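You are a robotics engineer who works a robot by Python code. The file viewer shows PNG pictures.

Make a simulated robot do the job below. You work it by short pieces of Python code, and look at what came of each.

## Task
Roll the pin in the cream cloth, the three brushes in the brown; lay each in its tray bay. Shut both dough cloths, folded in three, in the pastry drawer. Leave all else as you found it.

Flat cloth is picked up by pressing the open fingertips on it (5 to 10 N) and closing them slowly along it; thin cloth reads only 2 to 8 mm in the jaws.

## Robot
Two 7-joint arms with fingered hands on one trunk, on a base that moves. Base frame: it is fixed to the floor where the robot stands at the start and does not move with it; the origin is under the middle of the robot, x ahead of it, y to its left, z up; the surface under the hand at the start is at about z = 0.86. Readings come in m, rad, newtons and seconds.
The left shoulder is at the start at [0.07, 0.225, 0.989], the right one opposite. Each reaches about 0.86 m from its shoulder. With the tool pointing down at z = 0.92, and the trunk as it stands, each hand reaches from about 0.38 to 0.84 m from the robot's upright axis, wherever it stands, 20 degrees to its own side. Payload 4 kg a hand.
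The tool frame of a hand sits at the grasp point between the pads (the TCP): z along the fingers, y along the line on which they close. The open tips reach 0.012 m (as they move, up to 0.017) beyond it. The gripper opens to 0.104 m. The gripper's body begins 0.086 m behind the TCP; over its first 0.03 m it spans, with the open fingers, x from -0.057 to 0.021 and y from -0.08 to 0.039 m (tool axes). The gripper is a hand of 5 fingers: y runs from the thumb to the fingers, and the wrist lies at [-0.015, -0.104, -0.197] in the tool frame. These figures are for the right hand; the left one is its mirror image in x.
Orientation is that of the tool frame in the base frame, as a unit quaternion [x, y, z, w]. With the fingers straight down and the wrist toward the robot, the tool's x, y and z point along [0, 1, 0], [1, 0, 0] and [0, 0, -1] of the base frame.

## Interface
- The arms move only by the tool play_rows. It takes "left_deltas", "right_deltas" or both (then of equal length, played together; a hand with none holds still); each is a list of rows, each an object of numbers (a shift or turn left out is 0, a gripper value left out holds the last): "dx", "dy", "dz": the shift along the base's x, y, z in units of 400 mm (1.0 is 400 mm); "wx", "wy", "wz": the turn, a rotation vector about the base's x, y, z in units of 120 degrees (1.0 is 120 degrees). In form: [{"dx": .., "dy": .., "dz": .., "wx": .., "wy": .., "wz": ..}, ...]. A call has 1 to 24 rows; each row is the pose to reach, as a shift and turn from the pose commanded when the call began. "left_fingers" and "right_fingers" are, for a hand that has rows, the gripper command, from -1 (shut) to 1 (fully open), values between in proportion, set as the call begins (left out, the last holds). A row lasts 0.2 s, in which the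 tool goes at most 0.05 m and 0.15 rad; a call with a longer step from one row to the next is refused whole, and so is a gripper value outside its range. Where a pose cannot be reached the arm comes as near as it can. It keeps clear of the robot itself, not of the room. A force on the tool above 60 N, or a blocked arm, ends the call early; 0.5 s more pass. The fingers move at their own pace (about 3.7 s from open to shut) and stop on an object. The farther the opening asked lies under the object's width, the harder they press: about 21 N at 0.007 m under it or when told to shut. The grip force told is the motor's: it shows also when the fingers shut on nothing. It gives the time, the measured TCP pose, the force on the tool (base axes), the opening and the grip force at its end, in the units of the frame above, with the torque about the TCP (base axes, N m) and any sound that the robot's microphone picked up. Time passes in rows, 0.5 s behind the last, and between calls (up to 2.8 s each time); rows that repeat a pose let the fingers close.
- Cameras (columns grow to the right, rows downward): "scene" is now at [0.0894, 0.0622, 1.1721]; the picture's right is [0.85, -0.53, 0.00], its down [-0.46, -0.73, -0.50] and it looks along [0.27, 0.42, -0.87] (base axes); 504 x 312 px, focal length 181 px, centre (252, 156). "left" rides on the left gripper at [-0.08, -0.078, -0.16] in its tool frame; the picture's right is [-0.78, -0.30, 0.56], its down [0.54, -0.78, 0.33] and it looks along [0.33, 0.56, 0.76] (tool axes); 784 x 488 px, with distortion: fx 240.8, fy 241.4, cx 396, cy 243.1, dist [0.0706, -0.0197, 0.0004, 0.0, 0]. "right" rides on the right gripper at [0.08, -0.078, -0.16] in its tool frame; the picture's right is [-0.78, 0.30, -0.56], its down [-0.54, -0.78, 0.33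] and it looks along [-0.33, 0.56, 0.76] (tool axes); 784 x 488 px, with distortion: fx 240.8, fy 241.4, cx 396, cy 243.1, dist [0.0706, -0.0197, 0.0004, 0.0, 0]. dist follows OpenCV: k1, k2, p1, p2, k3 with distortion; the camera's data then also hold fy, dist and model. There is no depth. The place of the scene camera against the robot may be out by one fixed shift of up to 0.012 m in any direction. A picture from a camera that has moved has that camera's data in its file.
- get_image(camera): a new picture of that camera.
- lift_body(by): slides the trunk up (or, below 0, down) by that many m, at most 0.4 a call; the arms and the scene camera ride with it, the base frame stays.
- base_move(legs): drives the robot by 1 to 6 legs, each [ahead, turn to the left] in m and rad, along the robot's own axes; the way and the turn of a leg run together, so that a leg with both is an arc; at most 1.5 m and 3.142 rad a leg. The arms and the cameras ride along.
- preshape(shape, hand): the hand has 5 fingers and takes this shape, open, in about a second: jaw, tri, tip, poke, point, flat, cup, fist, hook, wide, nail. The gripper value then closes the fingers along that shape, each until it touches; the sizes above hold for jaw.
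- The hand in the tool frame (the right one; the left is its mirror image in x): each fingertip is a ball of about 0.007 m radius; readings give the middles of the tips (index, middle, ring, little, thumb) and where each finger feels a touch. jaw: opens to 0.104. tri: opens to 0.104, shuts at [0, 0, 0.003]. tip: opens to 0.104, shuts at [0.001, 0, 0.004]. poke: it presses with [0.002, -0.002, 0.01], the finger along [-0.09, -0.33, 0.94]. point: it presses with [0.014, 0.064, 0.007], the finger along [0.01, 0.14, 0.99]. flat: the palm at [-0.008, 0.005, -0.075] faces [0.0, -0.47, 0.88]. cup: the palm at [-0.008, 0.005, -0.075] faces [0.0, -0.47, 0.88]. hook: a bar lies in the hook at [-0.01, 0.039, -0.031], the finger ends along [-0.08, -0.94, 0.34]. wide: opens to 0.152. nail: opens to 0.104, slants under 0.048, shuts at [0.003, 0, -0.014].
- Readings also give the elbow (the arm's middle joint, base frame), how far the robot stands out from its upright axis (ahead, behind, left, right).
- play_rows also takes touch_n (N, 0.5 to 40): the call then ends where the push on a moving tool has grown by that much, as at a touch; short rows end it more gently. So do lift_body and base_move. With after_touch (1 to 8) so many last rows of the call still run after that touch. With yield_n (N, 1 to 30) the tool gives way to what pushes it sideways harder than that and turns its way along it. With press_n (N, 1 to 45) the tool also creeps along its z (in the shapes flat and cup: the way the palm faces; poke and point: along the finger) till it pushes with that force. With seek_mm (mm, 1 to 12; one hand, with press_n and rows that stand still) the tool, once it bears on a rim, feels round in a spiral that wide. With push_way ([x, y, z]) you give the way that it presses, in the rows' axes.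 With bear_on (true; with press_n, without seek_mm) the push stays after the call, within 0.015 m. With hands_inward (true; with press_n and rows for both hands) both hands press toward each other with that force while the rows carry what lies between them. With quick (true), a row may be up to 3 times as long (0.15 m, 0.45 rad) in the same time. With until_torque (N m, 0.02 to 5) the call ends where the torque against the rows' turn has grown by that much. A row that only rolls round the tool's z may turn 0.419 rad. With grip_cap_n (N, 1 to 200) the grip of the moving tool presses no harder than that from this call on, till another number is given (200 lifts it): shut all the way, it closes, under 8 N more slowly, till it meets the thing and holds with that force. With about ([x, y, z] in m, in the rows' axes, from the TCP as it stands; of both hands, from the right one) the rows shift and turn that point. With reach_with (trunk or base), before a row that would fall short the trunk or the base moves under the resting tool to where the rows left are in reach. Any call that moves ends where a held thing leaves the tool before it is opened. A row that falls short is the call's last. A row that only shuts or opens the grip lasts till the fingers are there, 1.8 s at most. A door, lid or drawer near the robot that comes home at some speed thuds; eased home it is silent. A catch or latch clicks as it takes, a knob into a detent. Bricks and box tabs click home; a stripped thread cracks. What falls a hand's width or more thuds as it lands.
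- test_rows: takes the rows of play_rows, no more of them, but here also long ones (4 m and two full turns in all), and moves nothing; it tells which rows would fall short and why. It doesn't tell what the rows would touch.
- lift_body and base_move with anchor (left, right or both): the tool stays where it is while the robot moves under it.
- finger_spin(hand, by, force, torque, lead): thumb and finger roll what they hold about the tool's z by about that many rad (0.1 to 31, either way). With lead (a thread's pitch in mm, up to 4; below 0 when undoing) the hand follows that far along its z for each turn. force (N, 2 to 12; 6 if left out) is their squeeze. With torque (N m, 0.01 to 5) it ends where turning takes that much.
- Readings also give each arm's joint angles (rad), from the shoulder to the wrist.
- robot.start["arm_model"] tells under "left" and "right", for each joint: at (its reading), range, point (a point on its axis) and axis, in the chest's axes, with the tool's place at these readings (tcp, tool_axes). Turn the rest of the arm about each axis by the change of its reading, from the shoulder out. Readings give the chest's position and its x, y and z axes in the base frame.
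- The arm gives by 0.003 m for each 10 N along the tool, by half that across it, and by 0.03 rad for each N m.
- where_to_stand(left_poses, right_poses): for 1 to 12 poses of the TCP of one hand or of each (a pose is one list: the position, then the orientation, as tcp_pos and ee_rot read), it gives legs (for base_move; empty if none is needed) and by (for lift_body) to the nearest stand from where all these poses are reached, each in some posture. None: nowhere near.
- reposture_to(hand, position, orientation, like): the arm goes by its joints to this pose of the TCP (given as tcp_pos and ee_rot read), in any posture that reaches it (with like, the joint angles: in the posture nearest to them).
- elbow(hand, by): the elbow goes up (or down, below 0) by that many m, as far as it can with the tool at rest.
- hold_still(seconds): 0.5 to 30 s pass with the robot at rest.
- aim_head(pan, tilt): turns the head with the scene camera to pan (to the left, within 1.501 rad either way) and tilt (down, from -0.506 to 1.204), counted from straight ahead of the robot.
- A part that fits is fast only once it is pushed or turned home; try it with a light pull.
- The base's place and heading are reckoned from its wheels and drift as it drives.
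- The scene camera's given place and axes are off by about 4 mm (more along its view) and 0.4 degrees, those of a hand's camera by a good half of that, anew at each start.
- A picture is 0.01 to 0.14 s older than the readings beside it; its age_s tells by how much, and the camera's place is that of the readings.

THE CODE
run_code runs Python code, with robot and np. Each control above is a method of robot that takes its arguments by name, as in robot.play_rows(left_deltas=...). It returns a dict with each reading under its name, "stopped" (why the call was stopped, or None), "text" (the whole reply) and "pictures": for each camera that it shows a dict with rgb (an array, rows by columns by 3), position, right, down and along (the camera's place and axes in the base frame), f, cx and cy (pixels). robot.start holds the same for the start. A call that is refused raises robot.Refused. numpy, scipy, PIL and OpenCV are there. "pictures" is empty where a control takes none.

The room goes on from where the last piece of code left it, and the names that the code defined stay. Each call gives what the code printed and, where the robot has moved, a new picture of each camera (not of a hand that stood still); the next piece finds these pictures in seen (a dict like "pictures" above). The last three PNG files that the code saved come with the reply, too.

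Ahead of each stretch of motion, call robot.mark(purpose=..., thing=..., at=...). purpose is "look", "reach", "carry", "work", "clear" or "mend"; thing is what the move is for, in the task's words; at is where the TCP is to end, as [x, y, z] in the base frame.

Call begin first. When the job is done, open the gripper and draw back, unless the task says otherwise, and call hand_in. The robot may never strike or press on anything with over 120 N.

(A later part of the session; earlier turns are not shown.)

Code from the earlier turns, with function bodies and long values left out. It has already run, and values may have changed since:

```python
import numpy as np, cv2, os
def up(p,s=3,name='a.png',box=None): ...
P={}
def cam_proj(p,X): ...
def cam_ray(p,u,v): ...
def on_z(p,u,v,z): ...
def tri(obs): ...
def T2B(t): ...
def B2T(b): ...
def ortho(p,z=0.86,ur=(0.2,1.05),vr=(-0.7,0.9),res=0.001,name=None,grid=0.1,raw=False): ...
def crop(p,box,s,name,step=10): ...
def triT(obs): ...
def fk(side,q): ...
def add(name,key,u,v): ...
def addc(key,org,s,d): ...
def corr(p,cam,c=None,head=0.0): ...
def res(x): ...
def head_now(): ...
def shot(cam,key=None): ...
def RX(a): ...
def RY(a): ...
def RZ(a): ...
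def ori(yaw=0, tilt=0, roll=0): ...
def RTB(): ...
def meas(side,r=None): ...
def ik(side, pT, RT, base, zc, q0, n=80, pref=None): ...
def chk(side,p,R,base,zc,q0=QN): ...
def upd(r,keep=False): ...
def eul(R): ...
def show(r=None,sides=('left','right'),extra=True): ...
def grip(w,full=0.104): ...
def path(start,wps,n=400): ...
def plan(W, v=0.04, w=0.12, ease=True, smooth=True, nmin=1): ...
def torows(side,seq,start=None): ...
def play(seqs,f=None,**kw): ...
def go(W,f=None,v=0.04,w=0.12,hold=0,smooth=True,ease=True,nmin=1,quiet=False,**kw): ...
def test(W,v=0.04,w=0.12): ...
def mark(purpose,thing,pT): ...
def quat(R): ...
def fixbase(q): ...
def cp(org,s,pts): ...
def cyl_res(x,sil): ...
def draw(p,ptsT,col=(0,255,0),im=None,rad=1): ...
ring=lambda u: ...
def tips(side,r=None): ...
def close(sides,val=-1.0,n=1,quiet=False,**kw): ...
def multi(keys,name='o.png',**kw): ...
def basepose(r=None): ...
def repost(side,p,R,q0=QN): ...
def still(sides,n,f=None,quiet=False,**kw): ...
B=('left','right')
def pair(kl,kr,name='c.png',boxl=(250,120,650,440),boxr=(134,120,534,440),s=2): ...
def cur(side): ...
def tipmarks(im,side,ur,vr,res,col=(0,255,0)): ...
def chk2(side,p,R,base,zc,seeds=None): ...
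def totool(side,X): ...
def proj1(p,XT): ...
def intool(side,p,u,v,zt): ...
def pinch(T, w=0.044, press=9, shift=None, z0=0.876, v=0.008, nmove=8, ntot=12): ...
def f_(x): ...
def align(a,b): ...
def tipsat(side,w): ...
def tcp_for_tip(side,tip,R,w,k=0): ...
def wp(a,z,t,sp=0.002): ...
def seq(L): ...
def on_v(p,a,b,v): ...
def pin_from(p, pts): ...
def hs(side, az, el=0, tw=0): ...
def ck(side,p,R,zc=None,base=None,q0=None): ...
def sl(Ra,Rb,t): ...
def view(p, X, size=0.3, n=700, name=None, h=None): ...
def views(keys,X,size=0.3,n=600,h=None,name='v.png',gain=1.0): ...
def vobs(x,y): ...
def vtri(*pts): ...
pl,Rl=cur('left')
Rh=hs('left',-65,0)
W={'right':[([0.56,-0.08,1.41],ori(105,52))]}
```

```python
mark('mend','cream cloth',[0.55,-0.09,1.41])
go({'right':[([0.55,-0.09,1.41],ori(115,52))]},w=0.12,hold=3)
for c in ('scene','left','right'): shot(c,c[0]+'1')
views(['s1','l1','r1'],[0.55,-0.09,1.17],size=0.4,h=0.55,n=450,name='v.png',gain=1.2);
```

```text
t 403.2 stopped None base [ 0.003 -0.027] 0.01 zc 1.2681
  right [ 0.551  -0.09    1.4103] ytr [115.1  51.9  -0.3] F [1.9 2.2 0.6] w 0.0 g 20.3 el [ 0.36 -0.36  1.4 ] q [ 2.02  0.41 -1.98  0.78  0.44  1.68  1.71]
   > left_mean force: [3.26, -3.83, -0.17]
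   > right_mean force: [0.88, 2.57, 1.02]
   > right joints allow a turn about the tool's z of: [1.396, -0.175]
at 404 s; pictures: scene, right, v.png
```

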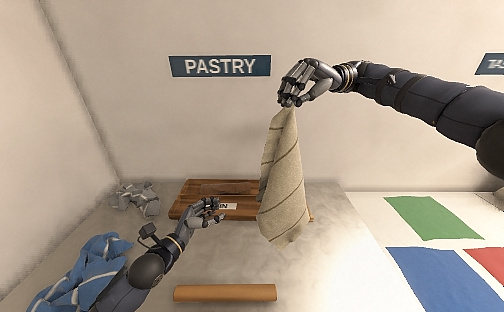

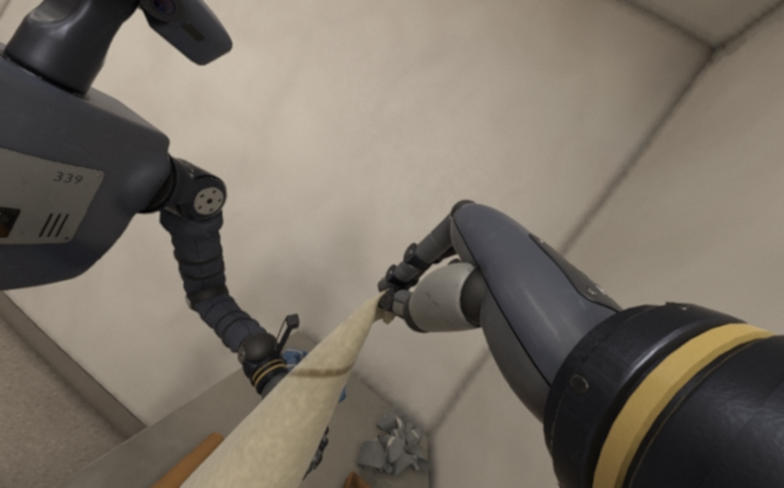

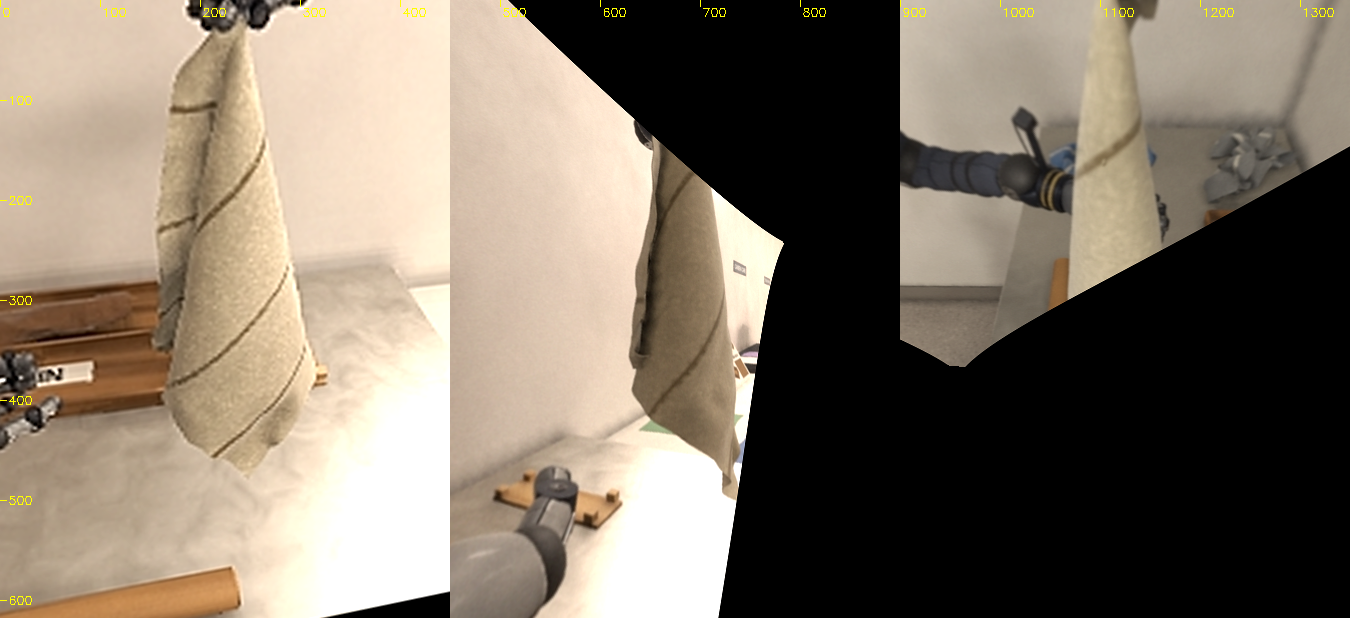

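```python
views(['s1','l1'],[0.57,-0.05,1.11],size=0.22,h=0.26,n=660,name='v.png',gain=1.3);
```

```text
at 404 s; pictures: v.png
```

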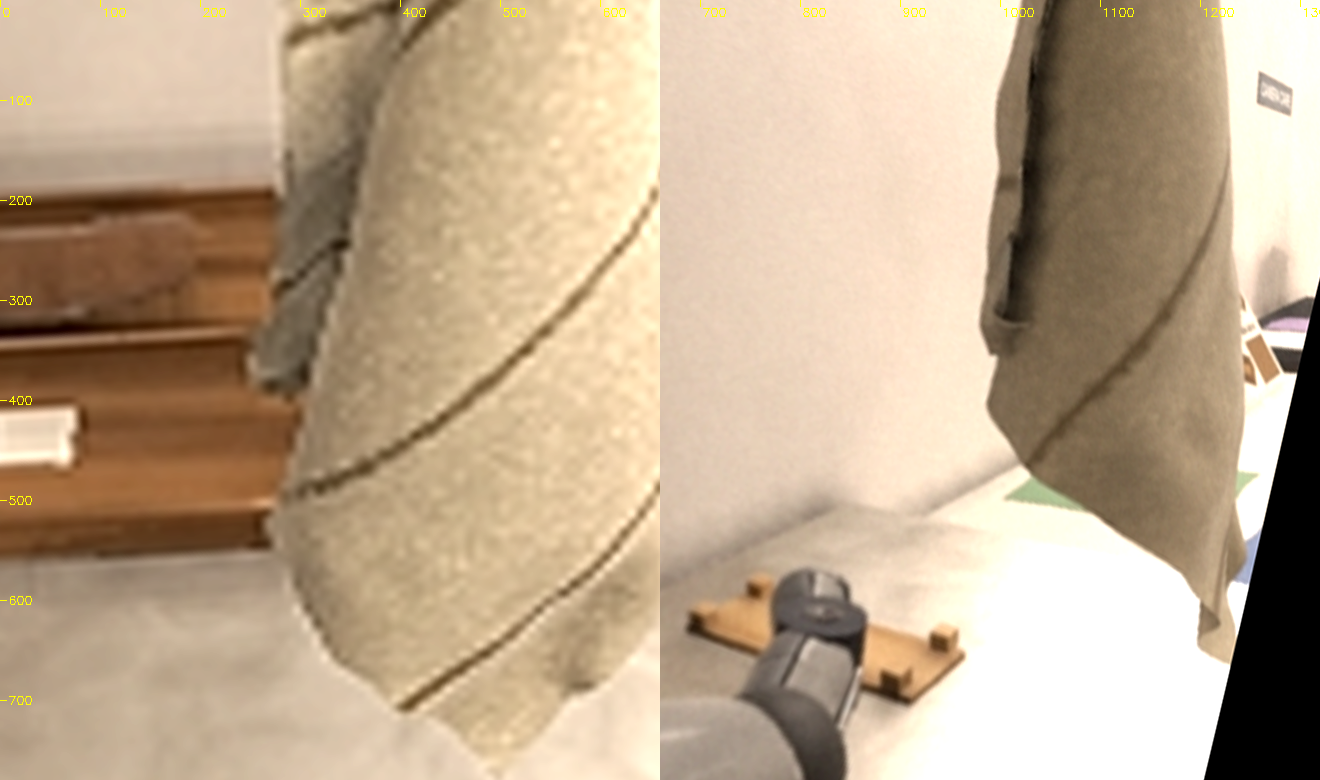

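```python
print('stripe end',vtri((280,497),(1030,465)))
print('alt',vtri((270,520),(1100,510)))
print('short corner',vtri((255,380),(995,350)))
print('lowest',vtri((500,775),(1225,660)))
print(B2T(np.array(P['l1']['position'])),B2T(np.array(P['s1']['position'])))
```

```text
stripe end (array([ 0.5432, -0.0309,  1.0911]), array([0.8, 2.7]))
alt (array([ 0.5251, -0.0275,  1.0876]), array([2.3, 8.3]))
short corner (array([ 0.555 , -0.0252,  1.129 ]), array([0.4, 1.2]))
lowest (array([ 0.4946, -0.1033,  1.0007]), array([2.3, 8. ]))
[0.4293 0.2    1.1718] [ 0.1622 -0.0154  1.4963]
at 404 s; pictures: none, as the robot has not moved
```

```python
Rh=hs('left',-90,0)
ck('left',[0.556,0.02,1.145],Rh); ck('left',[0.556,-0.035,1.145],Rh)
mark('mend','cream cloth',[0.556,-0.035,1.145])
go({'left':[([0.556,0.02,1.145],Rh)]},f={'left':grip(0.026)},v=0.03,hold=2)
for c in ('scene','left'): shot(c,c[0]+'1')
views(['s1','l1'],[0.555,-0.025,1.14],size=0.16,h=0.18,n=660,name='v.png',gain=1.3);print(tips('left').round(4))
```

```text
left [0.556 0.02  1.145] q [ 1.    0.93 -1.29  1.9   1.19  0.07  1.58] err 0.0 0.0 el [0.25 0.45 1.16] m 0.62
left [ 0.556 -0.035  1.145] q [ 0.64  0.63 -0.81  1.89  1.11 -0.29  1.38] err 0.0 0.0 el [0.24 0.38 1.06] m 0.62
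t 405.5 stopped None base [ 0.003 -0.027] 0.01 zc 1.2681
  left [0.5559 0.0203 1.1451] ytr [ -0.1  -0.2 -90.1] F [ 1.7 -7.   2.4] w 0.0242 g 0.1 el [0.25 0.45 1.15] q [ 0.93  0.92 -1.21  1.91  0.94  0.03  1.81]
   > left_mean force: [3.37, -5.94, 1.99]
   > right_mean force: [-0.01, 2.86, 0.78]
   > left joints allow a turn about the tool's z of: [6.109, -2.967]
[[0.5749 0.0164 1.1508]
 [0.5757 0.0161 1.1339]
 [0.5764 0.0197 1.1172]
 [0.5794 0.0326 1.1024]
 [0.5366 0.017  1.1445]]
at 406 s; pictures: scene, left, v.png
```

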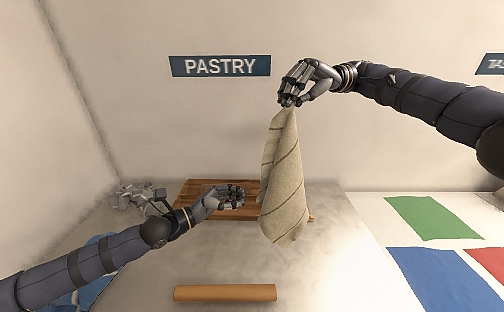

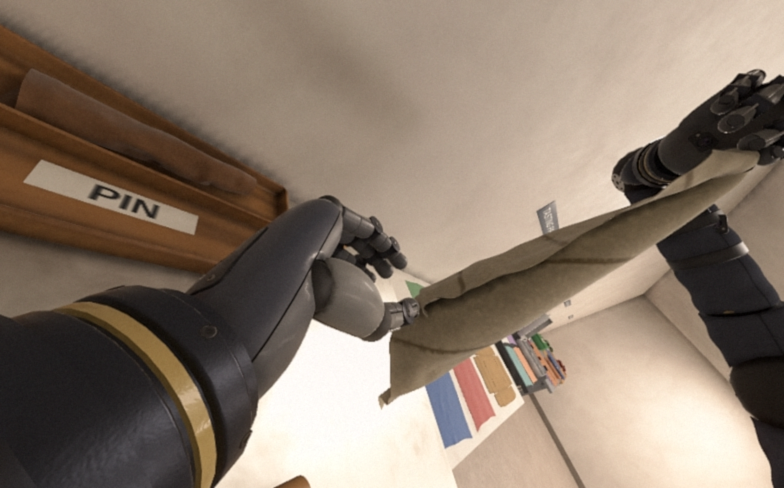

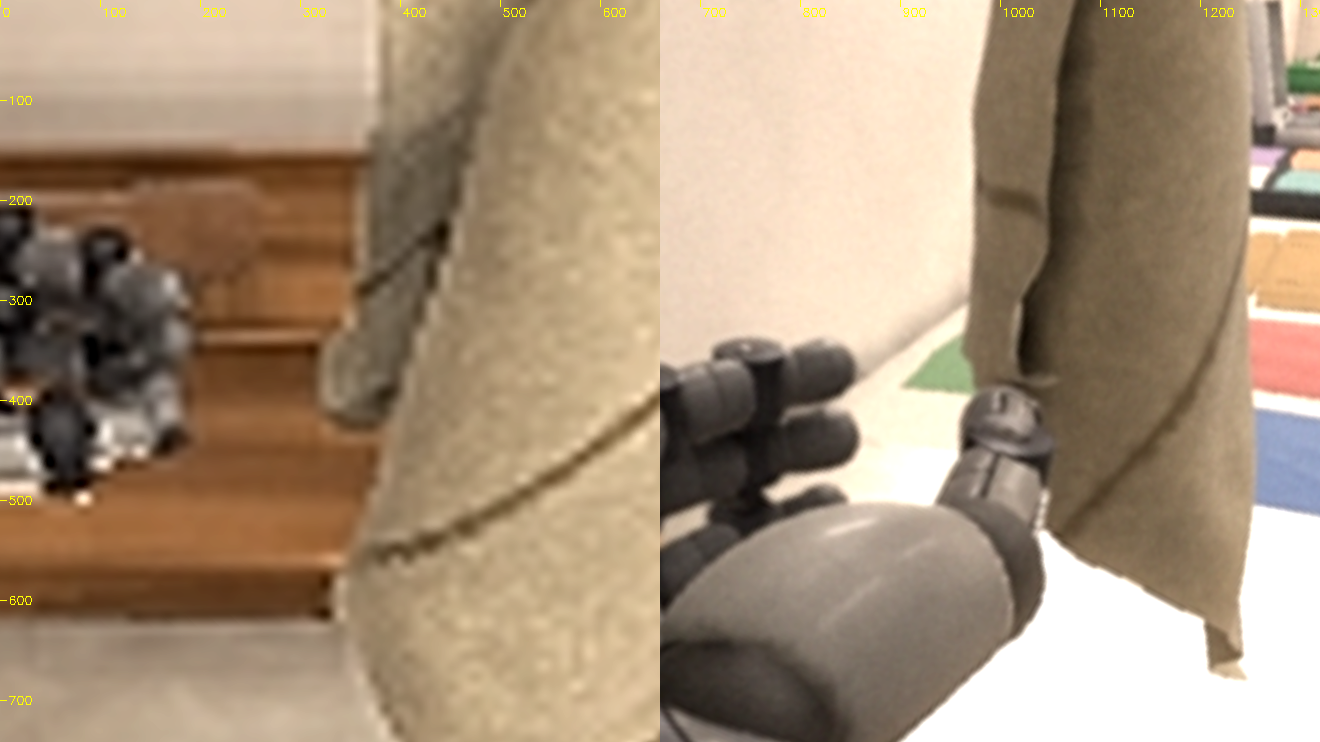

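```python
print('stripe3 edge end',vtri((360,298),(1045,212)))
print('stripe3 alt',vtri((360,298),(980,188)))
print('bulge',vtri((322,360),(1020,330)),vtri((322,360),(968,350)))
print('bottom',vtri((345,425),(1055,382)))
print('stripe2 end',vtri((365,553),(1065,535)))
```

```text
stripe3 edge end (array([ 0.5423, -0.0315,  1.1767]), array([0.9, 2.6]))
stripe3 alt (array([ 0.5534, -0.031 ,  1.1762]), array([ 3.4, 10.1]))
bulge (array([ 0.5463, -0.0231,  1.1518]), array([0.2, 0.5])) (array([ 0.5584, -0.0233,  1.1435]), array([0.8, 2.5]))
bottom (array([ 0.539 , -0.0284,  1.1376]), array([0.2, 0.6]))
stripe2 end (array([ 0.5374, -0.0334,  1.0934]), array([0.1, 0.4]))
at 406 s; pictures: none, as the robot has not moved
```

```python
go({'left':[([0.550,-0.032,1.151],Rh)]},v=0.015,quiet=True)
close(('left',),n=2)
for c in ('scene','left'): shot(c,c[0]+'1')
views(['s1','l1'],[0.555,-0.025,1.14],size=0.16,h=0.18,n=660,name='v.png',gain=1.3);print(tips('left').round(4))
```

```text
t 409.8 stopped None base [ 0.003 -0.027] 0.01 zc 1.2685
  left [ 0.5498 -0.032   1.1509] ytr [ -0.2   0.2 -89.7] F [ 0.6 -2.5  0.8] w 0.0 g 20.7 el [0.26 0.41 1.09] q [ 0.76  0.73 -0.98  1.94  0.8  -0.19  1.79]
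   > left_mean force: [1.65, -2.82, 0.51]
   > right_mean force: [-0.22, 3.18, 0.82]
   > left joints allow a turn about the tool's z of: [6.283, -2.967]
[[ 0.5588 -0.0386  1.1582]
 [ 0.5475 -0.0346  1.1388]
 [ 0.5479 -0.0327  1.1229]
 [ 0.5521 -0.02    1.1091]
 [ 0.5491 -0.0332  1.1522]]
at 410 s; pictures: scene, left, v.png
```

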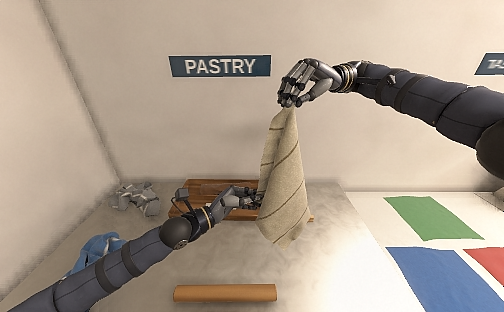

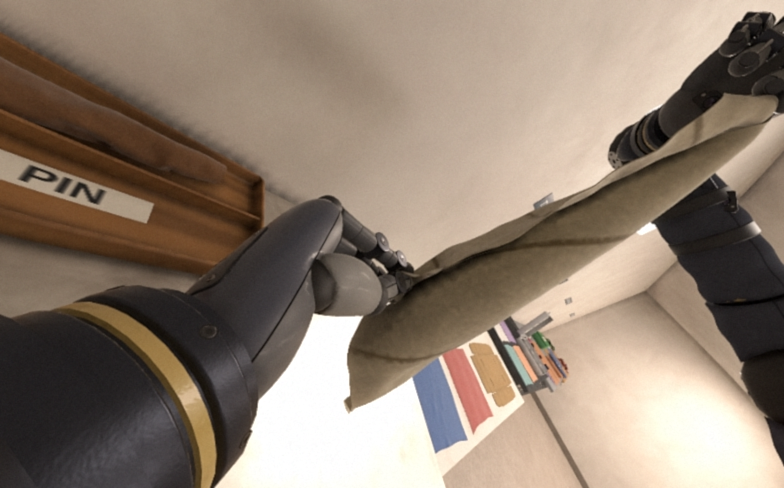

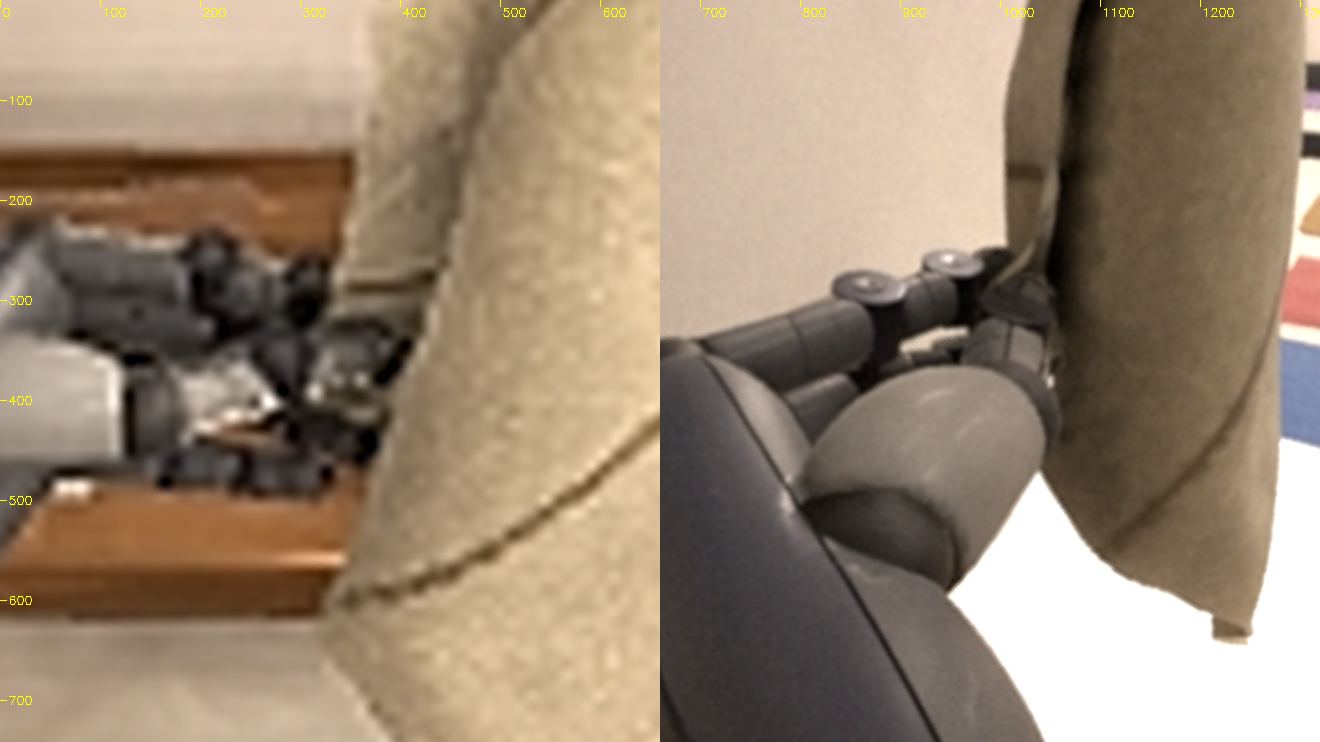

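```python
for v_,z_ in ((0.12,1.30),(0.25,1.22),(0.08,1.05),(-0.10,0.89)):
    for yl,tl in ((-70,30),(-50,25)):
        ck('left',[0.665,v_,z_],ori(yl,tl))
    for yr,tr in ((70,30),(50,25)):
        ck('right',[0.40,v_,z_],ori(yr,tr))
```

```text
left [0.665 0.12  1.3  ] q [ 1.85  0.68 -1.58  1.05 -0.54  1.05  2.15] err 0.0 0.0 el [0.33 0.39 1.34] m 0.86
left [0.665 0.12  1.3  ] q [ 2.19  0.72 -2.06  1.36 -0.59  0.63  2.53] err 0.0 0.0 el [0.29 0.41 1.41] m 0.48
right [0.4  0.12 1.3 ] q [ 2.37  0.4  -1.89  2.05  1.28 -0.25  1.04] err 0.0 0.0 el [ 0.3  -0.36  1.49] m 0.46
right [0.4  0.12 1.3 ] q [ 1.99  0.3  -1.37  2.08  1.11 -1.09  1.2 ] err 0.0 0.0 el [ 0.37 -0.33  1.4 ] m 0.43
left [0.665 0.25  1.22 ] q [ 1.64  0.82 -1.45  0.88 -0.56  1.28  1.89] err 0.0 0.0 el [0.31 0.43 1.29] m 0.73
left [0.665 0.25  1.22 ] q [ 1.81  0.98 -1.67  1.28 -0.76  0.84  2.31] err 0.0 0.0 el [0.26 0.46 1.31] m 0.69
right [0.4  0.25 1.22] q [ 1.67  0.03 -1.44  1.81  0.87 -0.76  0.92] err 0.0 0.0 el [ 0.4  -0.24  1.3 ] m 0.43
right [0.4  0.25 1.22] q [ 1.77 -0.11 -1.45  1.81  0.78 -1.16  1.28] err 0.0 0.0 el [ 0.39 -0.19  1.34] m 0.29
left [0.665 0.08  1.05 ] q [ 1.41  0.67 -1.61  1.16 -0.47  0.73  1.76] err 0.0 0.0 el [0.34 0.39 1.22] m 0.95
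left [0.665 0.08  1.05 ] q [ 1.81  0.65 -2.23  1.48  0.15  0.16  1.61] err 0.0 0.0 el [0.34 0.39 1.32] m 0.34
right [0.4  0.08 1.05] q [ 1.15  0.58 -1.5   2.19  0.55 -0.6   0.7 ] err 0.0 0.0 el [ 0.34 -0.41  1.15] m 0.32
right [0.4  0.08 1.05] q [ 1.07  0.42 -1.44  2.29  0.28 -1.15  1.02] err 0.0 0.0 el [ 0.35 -0.37  1.12] m 0.22
left [ 0.665 -0.1    0.89 ] q [ 1.12  0.15 -1.57  0.71 -0.42  0.57  1.5 ] err 0.0 0.0 el [0.37 0.23 1.13] m 0.55
left [ 0.665 -0.1    0.89 ] q [ 1.25  0.22 -1.85  1.08  0.62 -0.06  0.85] err 0.0 0.0 el [0.38 0.26 1.16] m 0.62
right [ 0.4  -0.1   0.89] q [ 0.94  1.04 -1.73  2.    0.11  0.09  0.79] err 0.0 0.0 el [ 0.22 -0.52  1.16] m 0.51
right [ 0.4  -0.1   0.89] q [ 0.48  1.01 -1.27  2.19 -0.01 -0.41  0.86] err 0.0 0.0 el [ 0.17 -0.52  1.1 ] m 0.33
at 410 s; pictures: none, as the robot has not moved
```

```python
pr,Rr=cur('right'); pl,Rl=cur('left')
pr1=np.array([0.40,0.14,1.29]); Rr1=ori(75,30); Rl1=ori(-65,30)
ds=[np.array(d,float) for d in ([0.05,0.13,-0.21],[0.14,0.14,-0.15],[0.22,0.09,-0.07],[0.262,0,0])]
L=[]
for t,d in zip((0.2,0.45,0.72,1.0),ds):
    p=pr+(pr1-pr)*t
    L.append({'right':(p,sl(Rr,Rr1,t)),'left':(p+d,sl(Rl,Rl1,t))}); print(np.linalg.norm(d).round(3),(p+d).round(3))
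W=seq(L); r=test(W,v=0.03)
if 'every row is in reach' in r['text']:
    mark('mend','cream cloth',pr1)
    go(W,v=0.03,hold=3)
    for c in ('scene','left','right'): shot(c,c[0]+'1')
    views(['s1','l1','r1'],[0.53,0.14,1.12],size=0.45,h=0.5,n=480,name='v.png',gain=1.1);
```

```text
0.252 [0.571 0.086 1.176]
0.248 [0.623 0.153 1.206]
0.248 [0.662 0.166 1.254]
0.262 [0.662 0.14  1.29 ]
TEST 17 every row is in reach
left fingertips at the last pose, as now bent (base frame): [[0.584, 0.333, 1.291], [0.589, 0.355, 1.287], [0.601, 0.366, 1.289], [0.608, 0.379, 1.302], [0.581, 0.344, 1.289]]
right fingertips at the last pose, as now bent (base frame): [[0.328, 0.265, 1.287], [0.34, 0.265, 1.287], [0.36, 0.265, 1.289], [0.375, 0.261, 1.301], [0.333, 0.258, 1.283]]
t 415.0 stopped None base [ 0.003 -0.027] 0.01 zc 1.2684
  right [0.4011 0.1404 1.2895] ytr [75.5 30.1 -0.3] F [ 5.4 -0.5  0.5] w 0.0 g 21.2 el [ 0.28 -0.33  1.52] q [ 2.48  0.29 -2.05  2.    0.54 -0.02  1.82]
  left [0.6609 0.1391 1.2905] ytr [-65.1  30.1  -0.3] F [-2.9 -0.9  0.7] w 0.0 g 20.7 el [0.3  0.41 1.4 ] q [ 2.14  0.72 -2.14  1.19 -0.08  0.87  1.94]
   > left_mean force: [-2.12, -2.65, 0.28]
   > right_mean force: [5.63, 1.35, -0.12]
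   > left joints allow a turn about the tool's z of: [0.873, -0.698]
   > right joints allow a turn about the tool's z of: [2.793, -6.283]
at 416 s; pictures: scene, right, left, v.png
```

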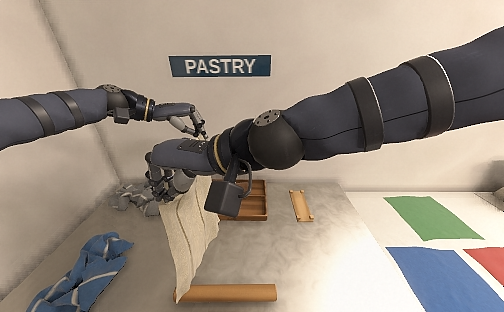

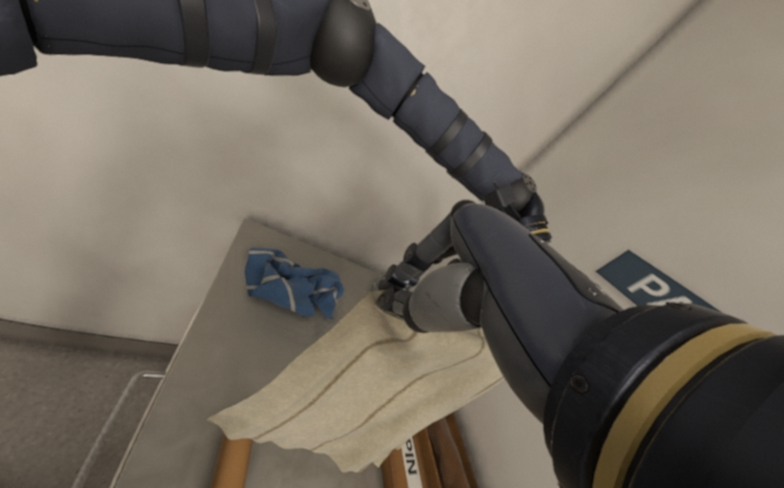

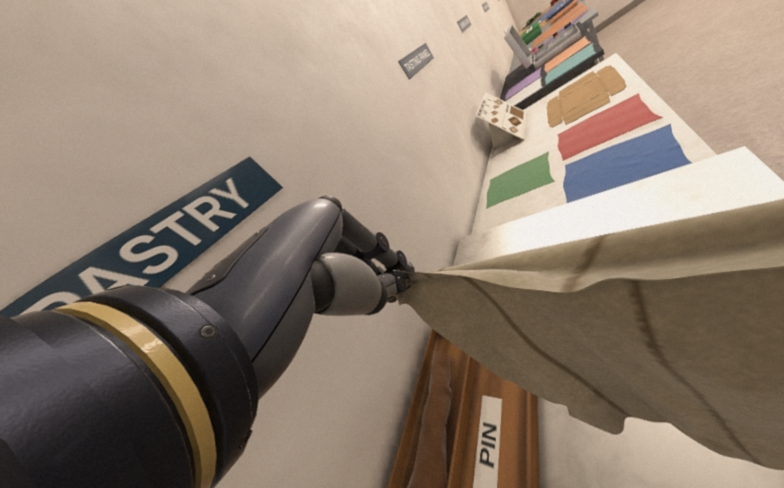

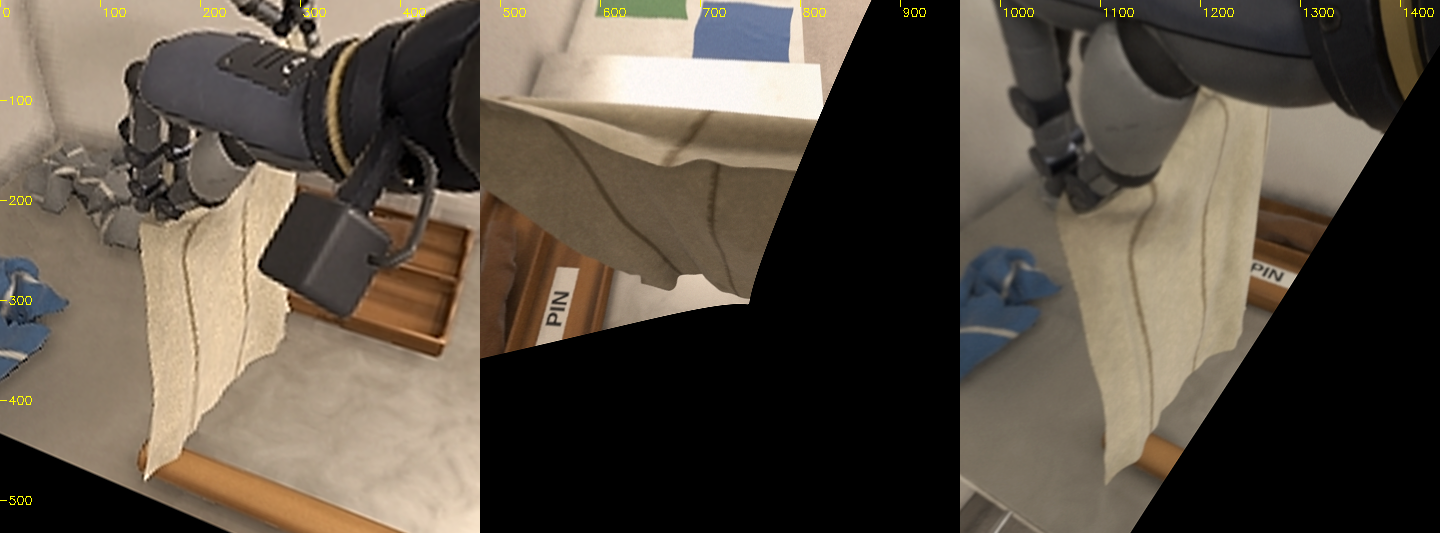

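```python
print('L',vtri((147,480),(1108,486)))
print('s1',vtri((182,462),(1147,462)))
print('s2',vtri((240,385),(1195,370)))
print('s3?',vtri((283,352),(1238,350)))
def pix_on_z(k,x,y,z): return on_z(P[k],x,y,z)
ortho(P['s1'],z=0.881,ur=(0.3,0.75),vr=(-0.2,0.35),res=0.0007,grid=0.05,name='o.png');
```

```text
L (array([0.3545, 0.1469, 1.0105]), array([3. , 7.9]))
s1 (array([0.391 , 0.1327, 0.9907]), array([2.7, 7.4]))
s2 (array([0.5275, 0.1417, 0.9354]), array([1.1, 3.2]))
s3? (array([0.5187, 0.0887, 1.0297]), array([0.3, 1.1]))
at 416 s; pictures: o.png
```

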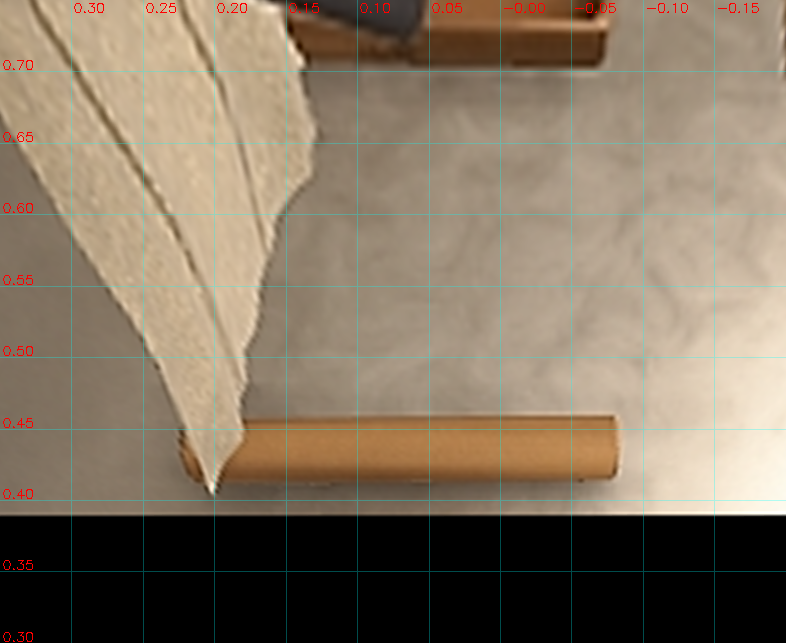

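```python
L=[]
for v_,z_,tl in ((0.24,1.27,30),(0.30,1.225,30),(0.285,1.185,30),(0.23,1.15,30),(0.12,1.07,30),(0.0,0.975,28),(-0.08,0.93,25)):
    L.append({'right':([0.408,v_,z_],ori(75,tl)),'left':([0.668,v_,z_],ori(-65,tl))})
W=seq(L); r=test(W,v=0.03)
```

```text
TEST 24 every row is in reach
left fingertips at the last pose, as now bent (base frame): [[0.66, 0.128, 0.929], [0.665, 0.152, 0.927], [0.679, 0.161, 0.929], [0.687, 0.173, 0.942], [0.659, 0.138, 0.929]]
right fingertips at the last pose, as now bent (base frame): [[0.405, 0.059, 0.928], [0.417, 0.059, 0.927], [0.438, 0.058, 0.929], [0.453, 0.055, 0.942], [0.411, 0.051, 0.925]]
at 419 s; pictures: scene
```

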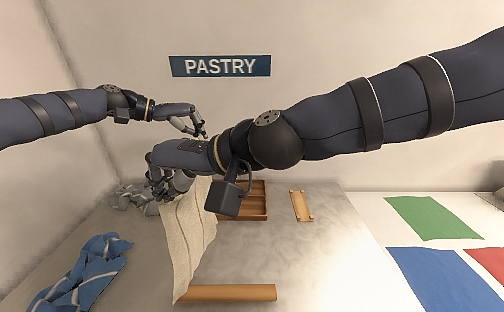

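```python
mark('work','cream cloth',[0.408,-0.08,0.93])
upd(robot.aim_head(pan=0.1,tilt=1.0))
go(W,v=0.028,hold=1)
for c in ('scene','left','right'): shot(c,c[0]+'1')
multi(['s1','l1'],z=0.875,ur=(0.3,0.75),vr=(-0.2,0.4),res=0.0008,grid=0.05,name='o.png');
```

```text
t 426.2 stopped None base [ 0.003 -0.027] 0.01 zc 1.2679
  right [ 0.4087 -0.0801  0.93  ] ytr [75.  25.4 -0.3] F [3.4 1.  0.6] w 0.0 g 20.7 el [ 0.28 -0.51  1.22] q [ 1.38  0.95 -2.08  2.07  0.15  0.03  0.95]
  left [ 0.6679 -0.0818  0.9293] ytr [-64.6  25.1  -0.3] F [-3.1 -1.6 -1.5] w 0.0 g 21.1 el [0.39 0.26 1.21] q [ 1.4   0.24 -2.    1.    0.03  0.32  1.49]
   > left joints allow a turn about the tool's z of: [0.698, -2.793]
   > right joints allow a turn about the tool's z of: [2.793, -4.538]
at 427 s; pictures: scene, right, left, o.png
```

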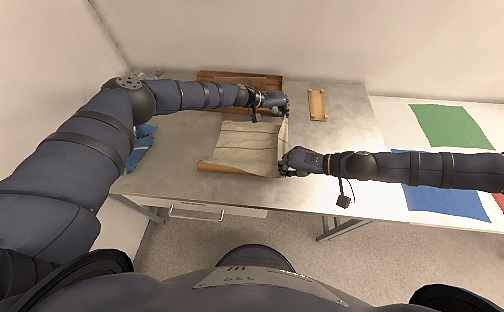

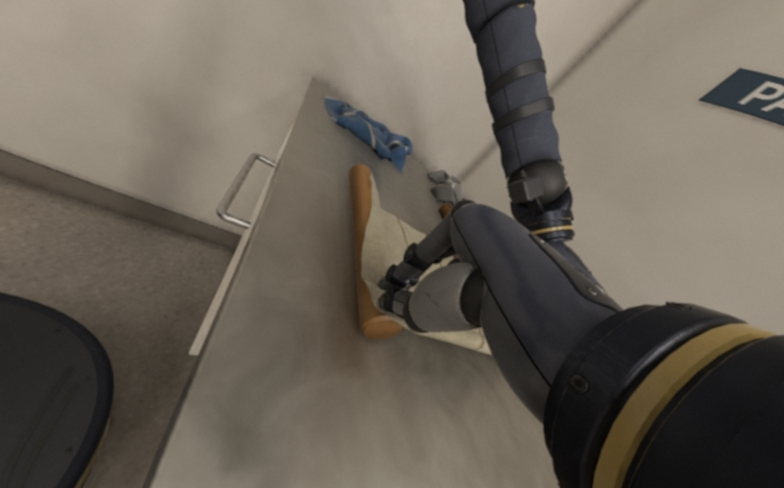

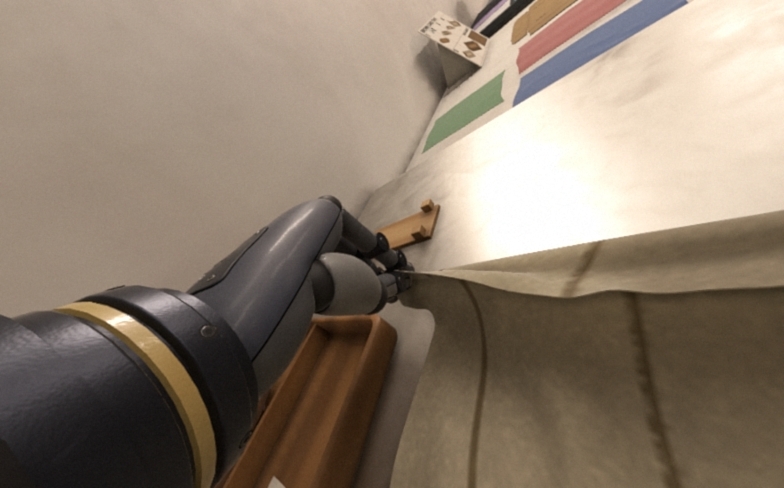

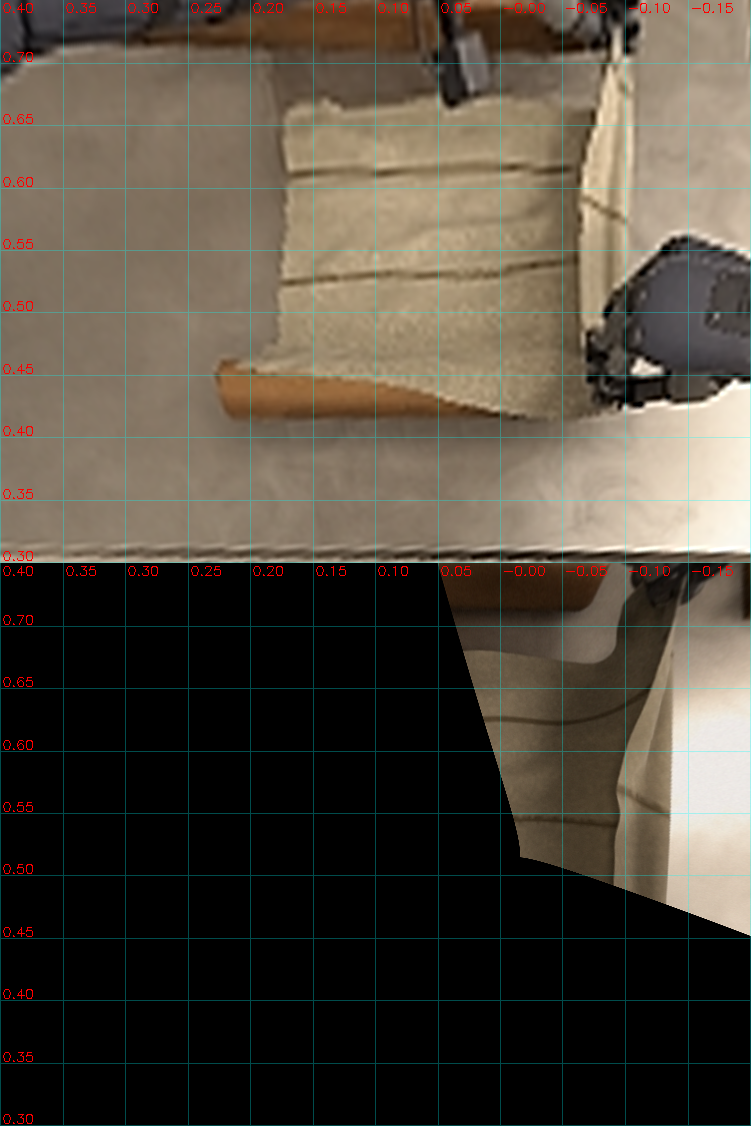

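```python
L=[]
for v_,z_,tl,ur,ul in ((0.0,1.04,28,0.395,0.655),(0.15,1.20,30,0.37,0.625),(0.28,1.23,30,0.36,0.612),(0.285,1.185,30,0.36,0.612),(0.20,1.125,30,0.36,0.612),(0.10,1.03,28,0.362,0.612),(0.01,0.95,25,0.368,0.612),(-0.035,0.915,22,0.376,0.612)):
    L.append({'right':([ur,v_,z_],ori(80,tl)),'left':([ul,v_,z_ if z_>0.92 else 0.905],ori(-65,tl))})
W=seq(L); r=test(W,v=0.03)
ck('right',[0.36,0.285,1.185],ori(80,30));
```

```text
TEST 34 every row is in reach
left fingertips at the last pose, as now bent (base frame): [[0.593, 0.153, 0.904], [0.597, 0.178, 0.902], [0.611, 0.187, 0.905], [0.619, 0.198, 0.918], [0.591, 0.164, 0.905]]
right fingertips at the last pose, as now bent (base frame): [[0.36, 0.091, 0.911], [0.372, 0.092, 0.909], [0.392, 0.093, 0.913], [0.407, 0.092, 0.925], [0.366, 0.083, 0.908]]
right [0.36  0.285 1.185] q [ 1.54 -0.07 -1.44  1.75  0.91 -0.69  0.72] err 0.0 0.0 el [ 0.4  -0.21  1.26] m 0.33
at 430 s; pictures: scene
```

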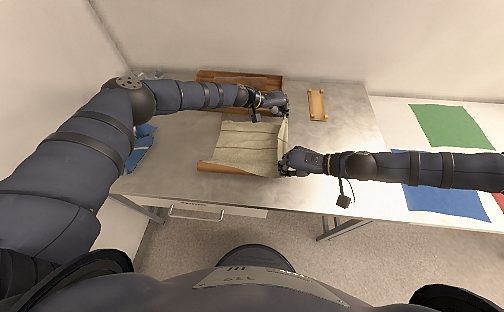

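```python
L=[]
for v_,z_,tl,ur,ul in ((0.0,1.05,28,0.408,0.665),(0.15,1.25,30,0.40,0.655),(0.26,1.265,30,0.365,0.617),(0.30,1.22,30,0.36,0.612),(0.285,1.18,30,0.36,0.612),(0.20,1.125,30,0.36,0.612),(0.10,1.03,28,0.362,0.612),(0.01,0.95,25,0.368,0.612),(-0.035,0.915,22,0.376,0.612)):
    L.append({'right':([ur,v_,z_],ori(80,tl)),'left':([ul,v_,z_ if z_>0.92 else 0.905],ori(-65,tl))})
W=seq(L)
mark('mend','cream cloth',[0.376,-0.035,0.915])
go(W,v=0.03,hold=1)
for c in ('scene','left','right'): shot(c,c[0]+'1')
multi(['s1'],z=0.875,ur=(0.3,0.75),vr=(-0.2,0.4),res=0.0007,grid=0.05,name='o.png');
```

```text
t 438.1 stopped None base [ 0.003 -0.027] 0.01 zc 1.2682
  right [ 0.3744 -0.0376  0.916 ] ytr [79.8 22.5  0.4] F [-0.2  0.1  0.4] w 0.0 g 21.1 el [ 0.31 -0.48  1.21] q [ 1.38  0.81 -2.11  2.1   0.18 -0.07  0.92]
  left [ 0.6102 -0.037   0.9059] ytr [-64.9  21.9  -0. ] F [ 2.  -2.1 -0.6] w 0.0 g 21.0 el [0.38 0.32 1.21] q [ 1.42  0.43 -2.04  1.32 -0.03  0.18  1.48]
   > left joints allow a turn about the tool's z of: [1.396, -3.665]
   > right joints allow a turn about the tool's z of: [2.094, -3.316]
at 438 s; pictures: scene, right, left, o.png
```

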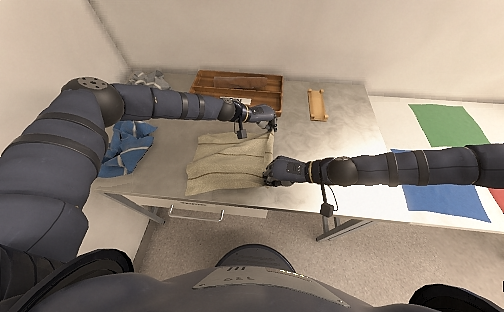

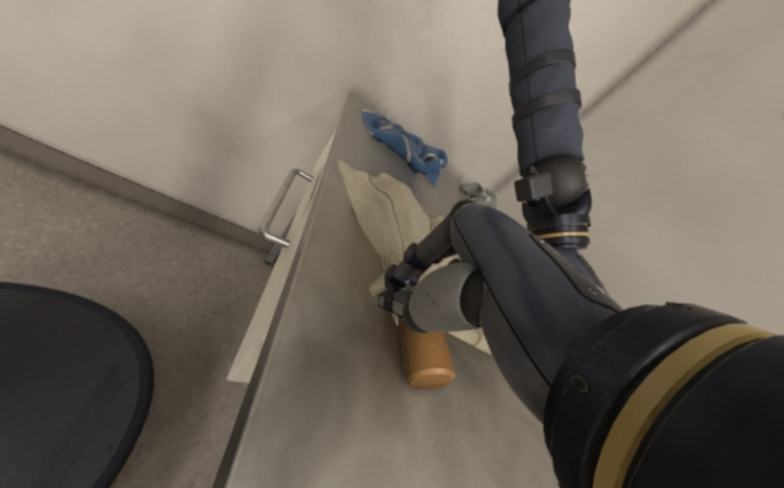

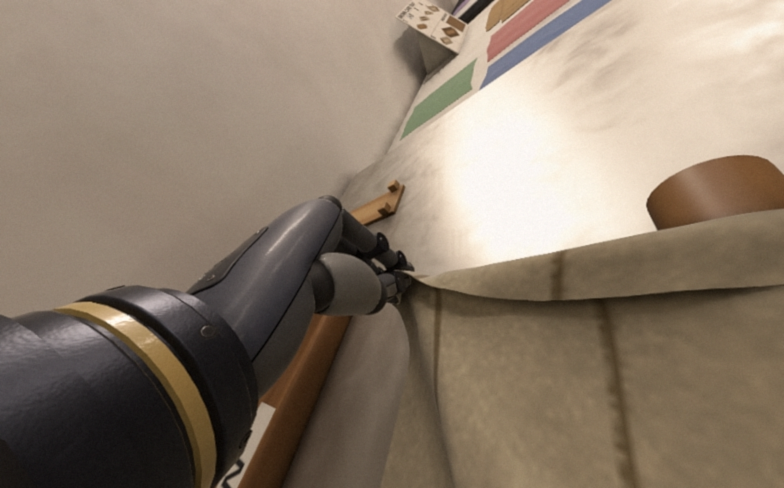

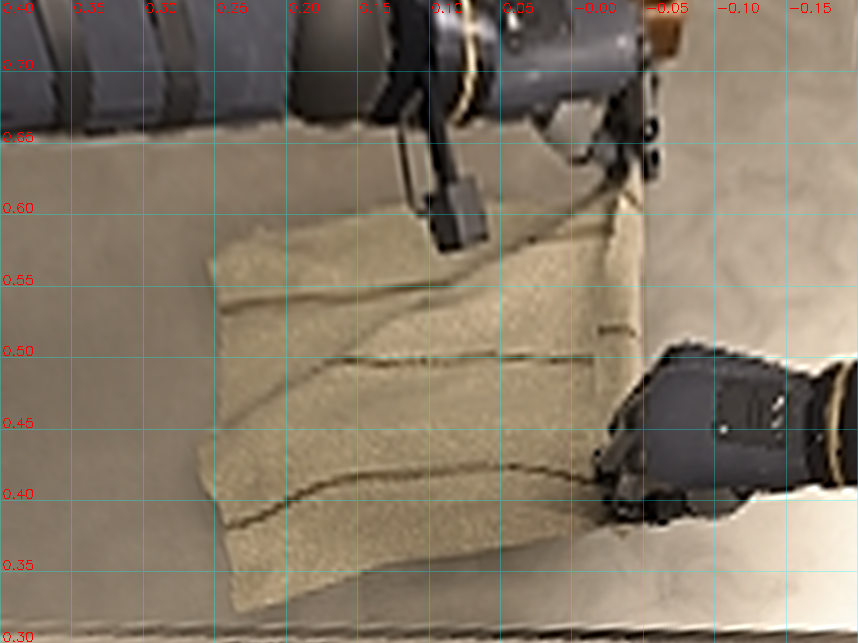

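```python
mark('work','cream cloth',[0.385,-0.085,0.885])
go({'right':[([0.383,-0.065,0.898],ori(80,15)),([0.385,-0.088,0.885],ori(80,5))],'left':[([0.618,-0.065,0.89],ori(-65,25)),([0.622,-0.088,0.881],ori(-65,28))]},v=0.015,w=0.08)
for c in ('scene','left','right'): shot(c,c[0]+'1')
multi(['s1'],z=0.875,ur=(0.3,0.75),vr=(-0.2,0.4),res=0.0007,grid=0.05,name='o.png');
```

```text
t 439.8 stopped None base [ 0.003 -0.027] 0.01 zc 1.2682
  right [ 0.3848 -0.0879  0.8854] ytr [80.2  4.9 -0.2] F [ 1.  -0.2  2.4] w 0.0 g 21.0 el [ 0.35 -0.43  1.29] q [ 1.71  0.62 -2.47  2.07  0.35 -0.13  0.97]
  left [ 0.6211 -0.0878  0.8808] ytr [-65.1  27.8  -0.2] F [-0.7 -1.7  1. ] w 0.0 g 20.6 el [0.37 0.29 1.15] q [ 1.22  0.32 -1.84  1.14 -0.05  0.22  1.35]
   > left joints allow a turn about the tool's z of: [1.047, -3.142]
   > right joints allow a turn about the tool's z of: [2.618, -0.175]
at 440 s; pictures: scene, right, left, o.png
```

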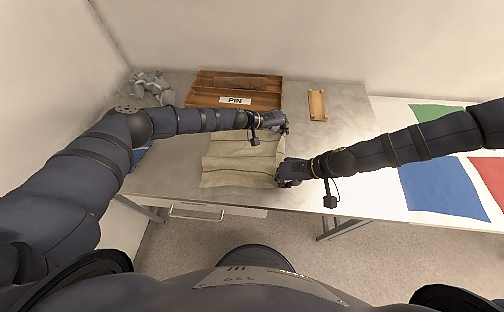

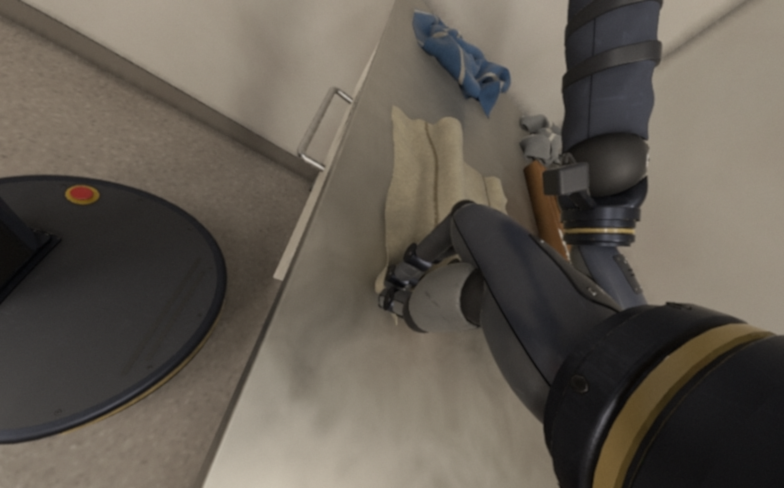

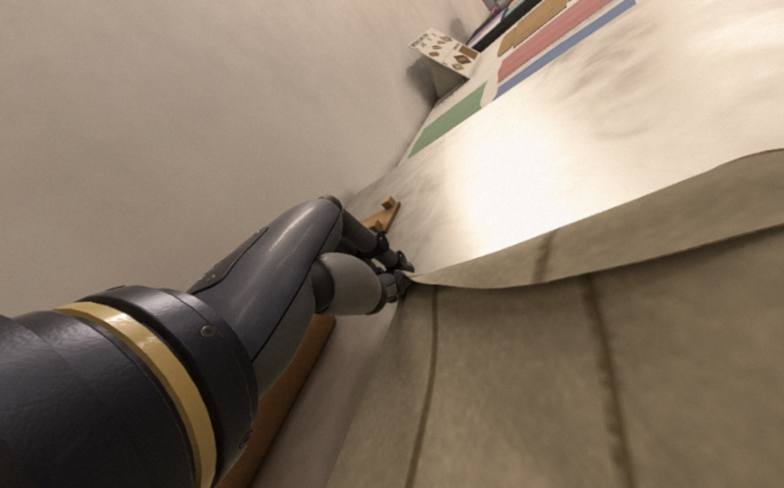

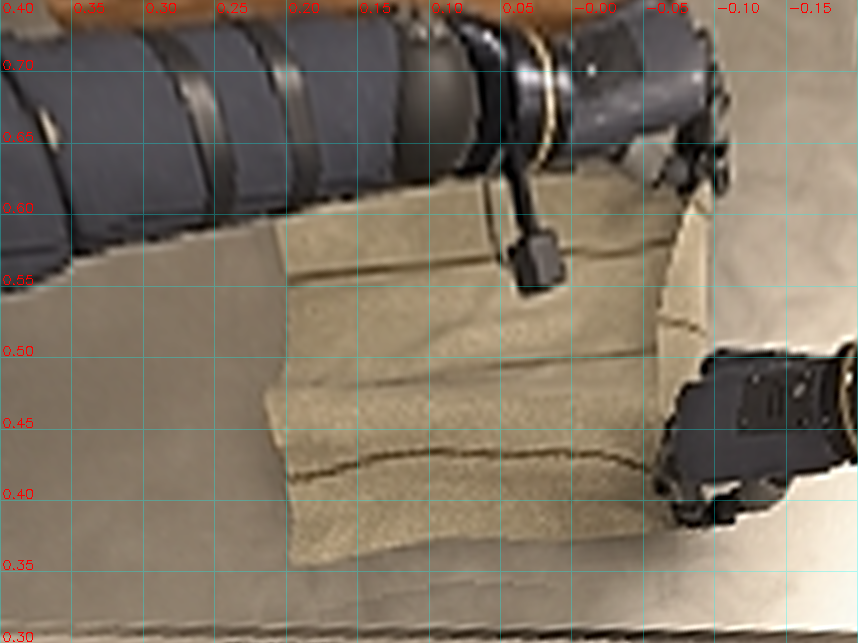

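```python
mark('clear','cream cloth',[0.42,-0.16,0.98])
close(B,grip(0.03),quiet=True)
go({'right':[([0.385,-0.10,0.92],ori(75,5)),([0.42,-0.17,0.98],ori(45,0))],'left':[([0.622,-0.09,0.92],ori(-65,25)),([0.60,0.05,1.0],ori(-50,15)),([0.56,0.25,1.0],ori(-30,5))][:1]+[([0.56,0.25,1.0],ori(-30,5))]},v=0.04,f={s:grip(0.044) for s in B})
for c in ('scene','left','right'): shot(c,c[0]+'1')
multi(['s1','r1'],z=0.875,ur=(0.3,0.75),vr=(-0.2,0.4),res=0.0007,grid=0.05,name='o.png');
```

```text
t 444.8 stopped None base [ 0.003 -0.027] 0.01 zc 1.2685
  right [ 0.4203 -0.1697  0.9797] ytr [44.6 -0.1 -0. ] F [-0.5 -1.   2.2] w 0.0429 g 0.0 el [ 0.27 -0.51  1.34] q [ 1.98  0.94 -2.41  2.32  0.77 -0.56  1.  ]
  left [0.5597 0.2501 0.9991] ytr [-30.3   5.    0. ] F [ 1.6 -0.5 -0.2] w 0.0437 g 0.1 el [0.24 0.47 1.35] q [ 2.11  0.99 -2.56  1.86  1.39 -0.29  0.43]
   > left joints allow a turn about the tool's z of: [0.0, 0.0]
   > right joints allow a turn about the tool's z of: [2.094, -0.175]
at 445 s; pictures: scene, right, left, o.png
```

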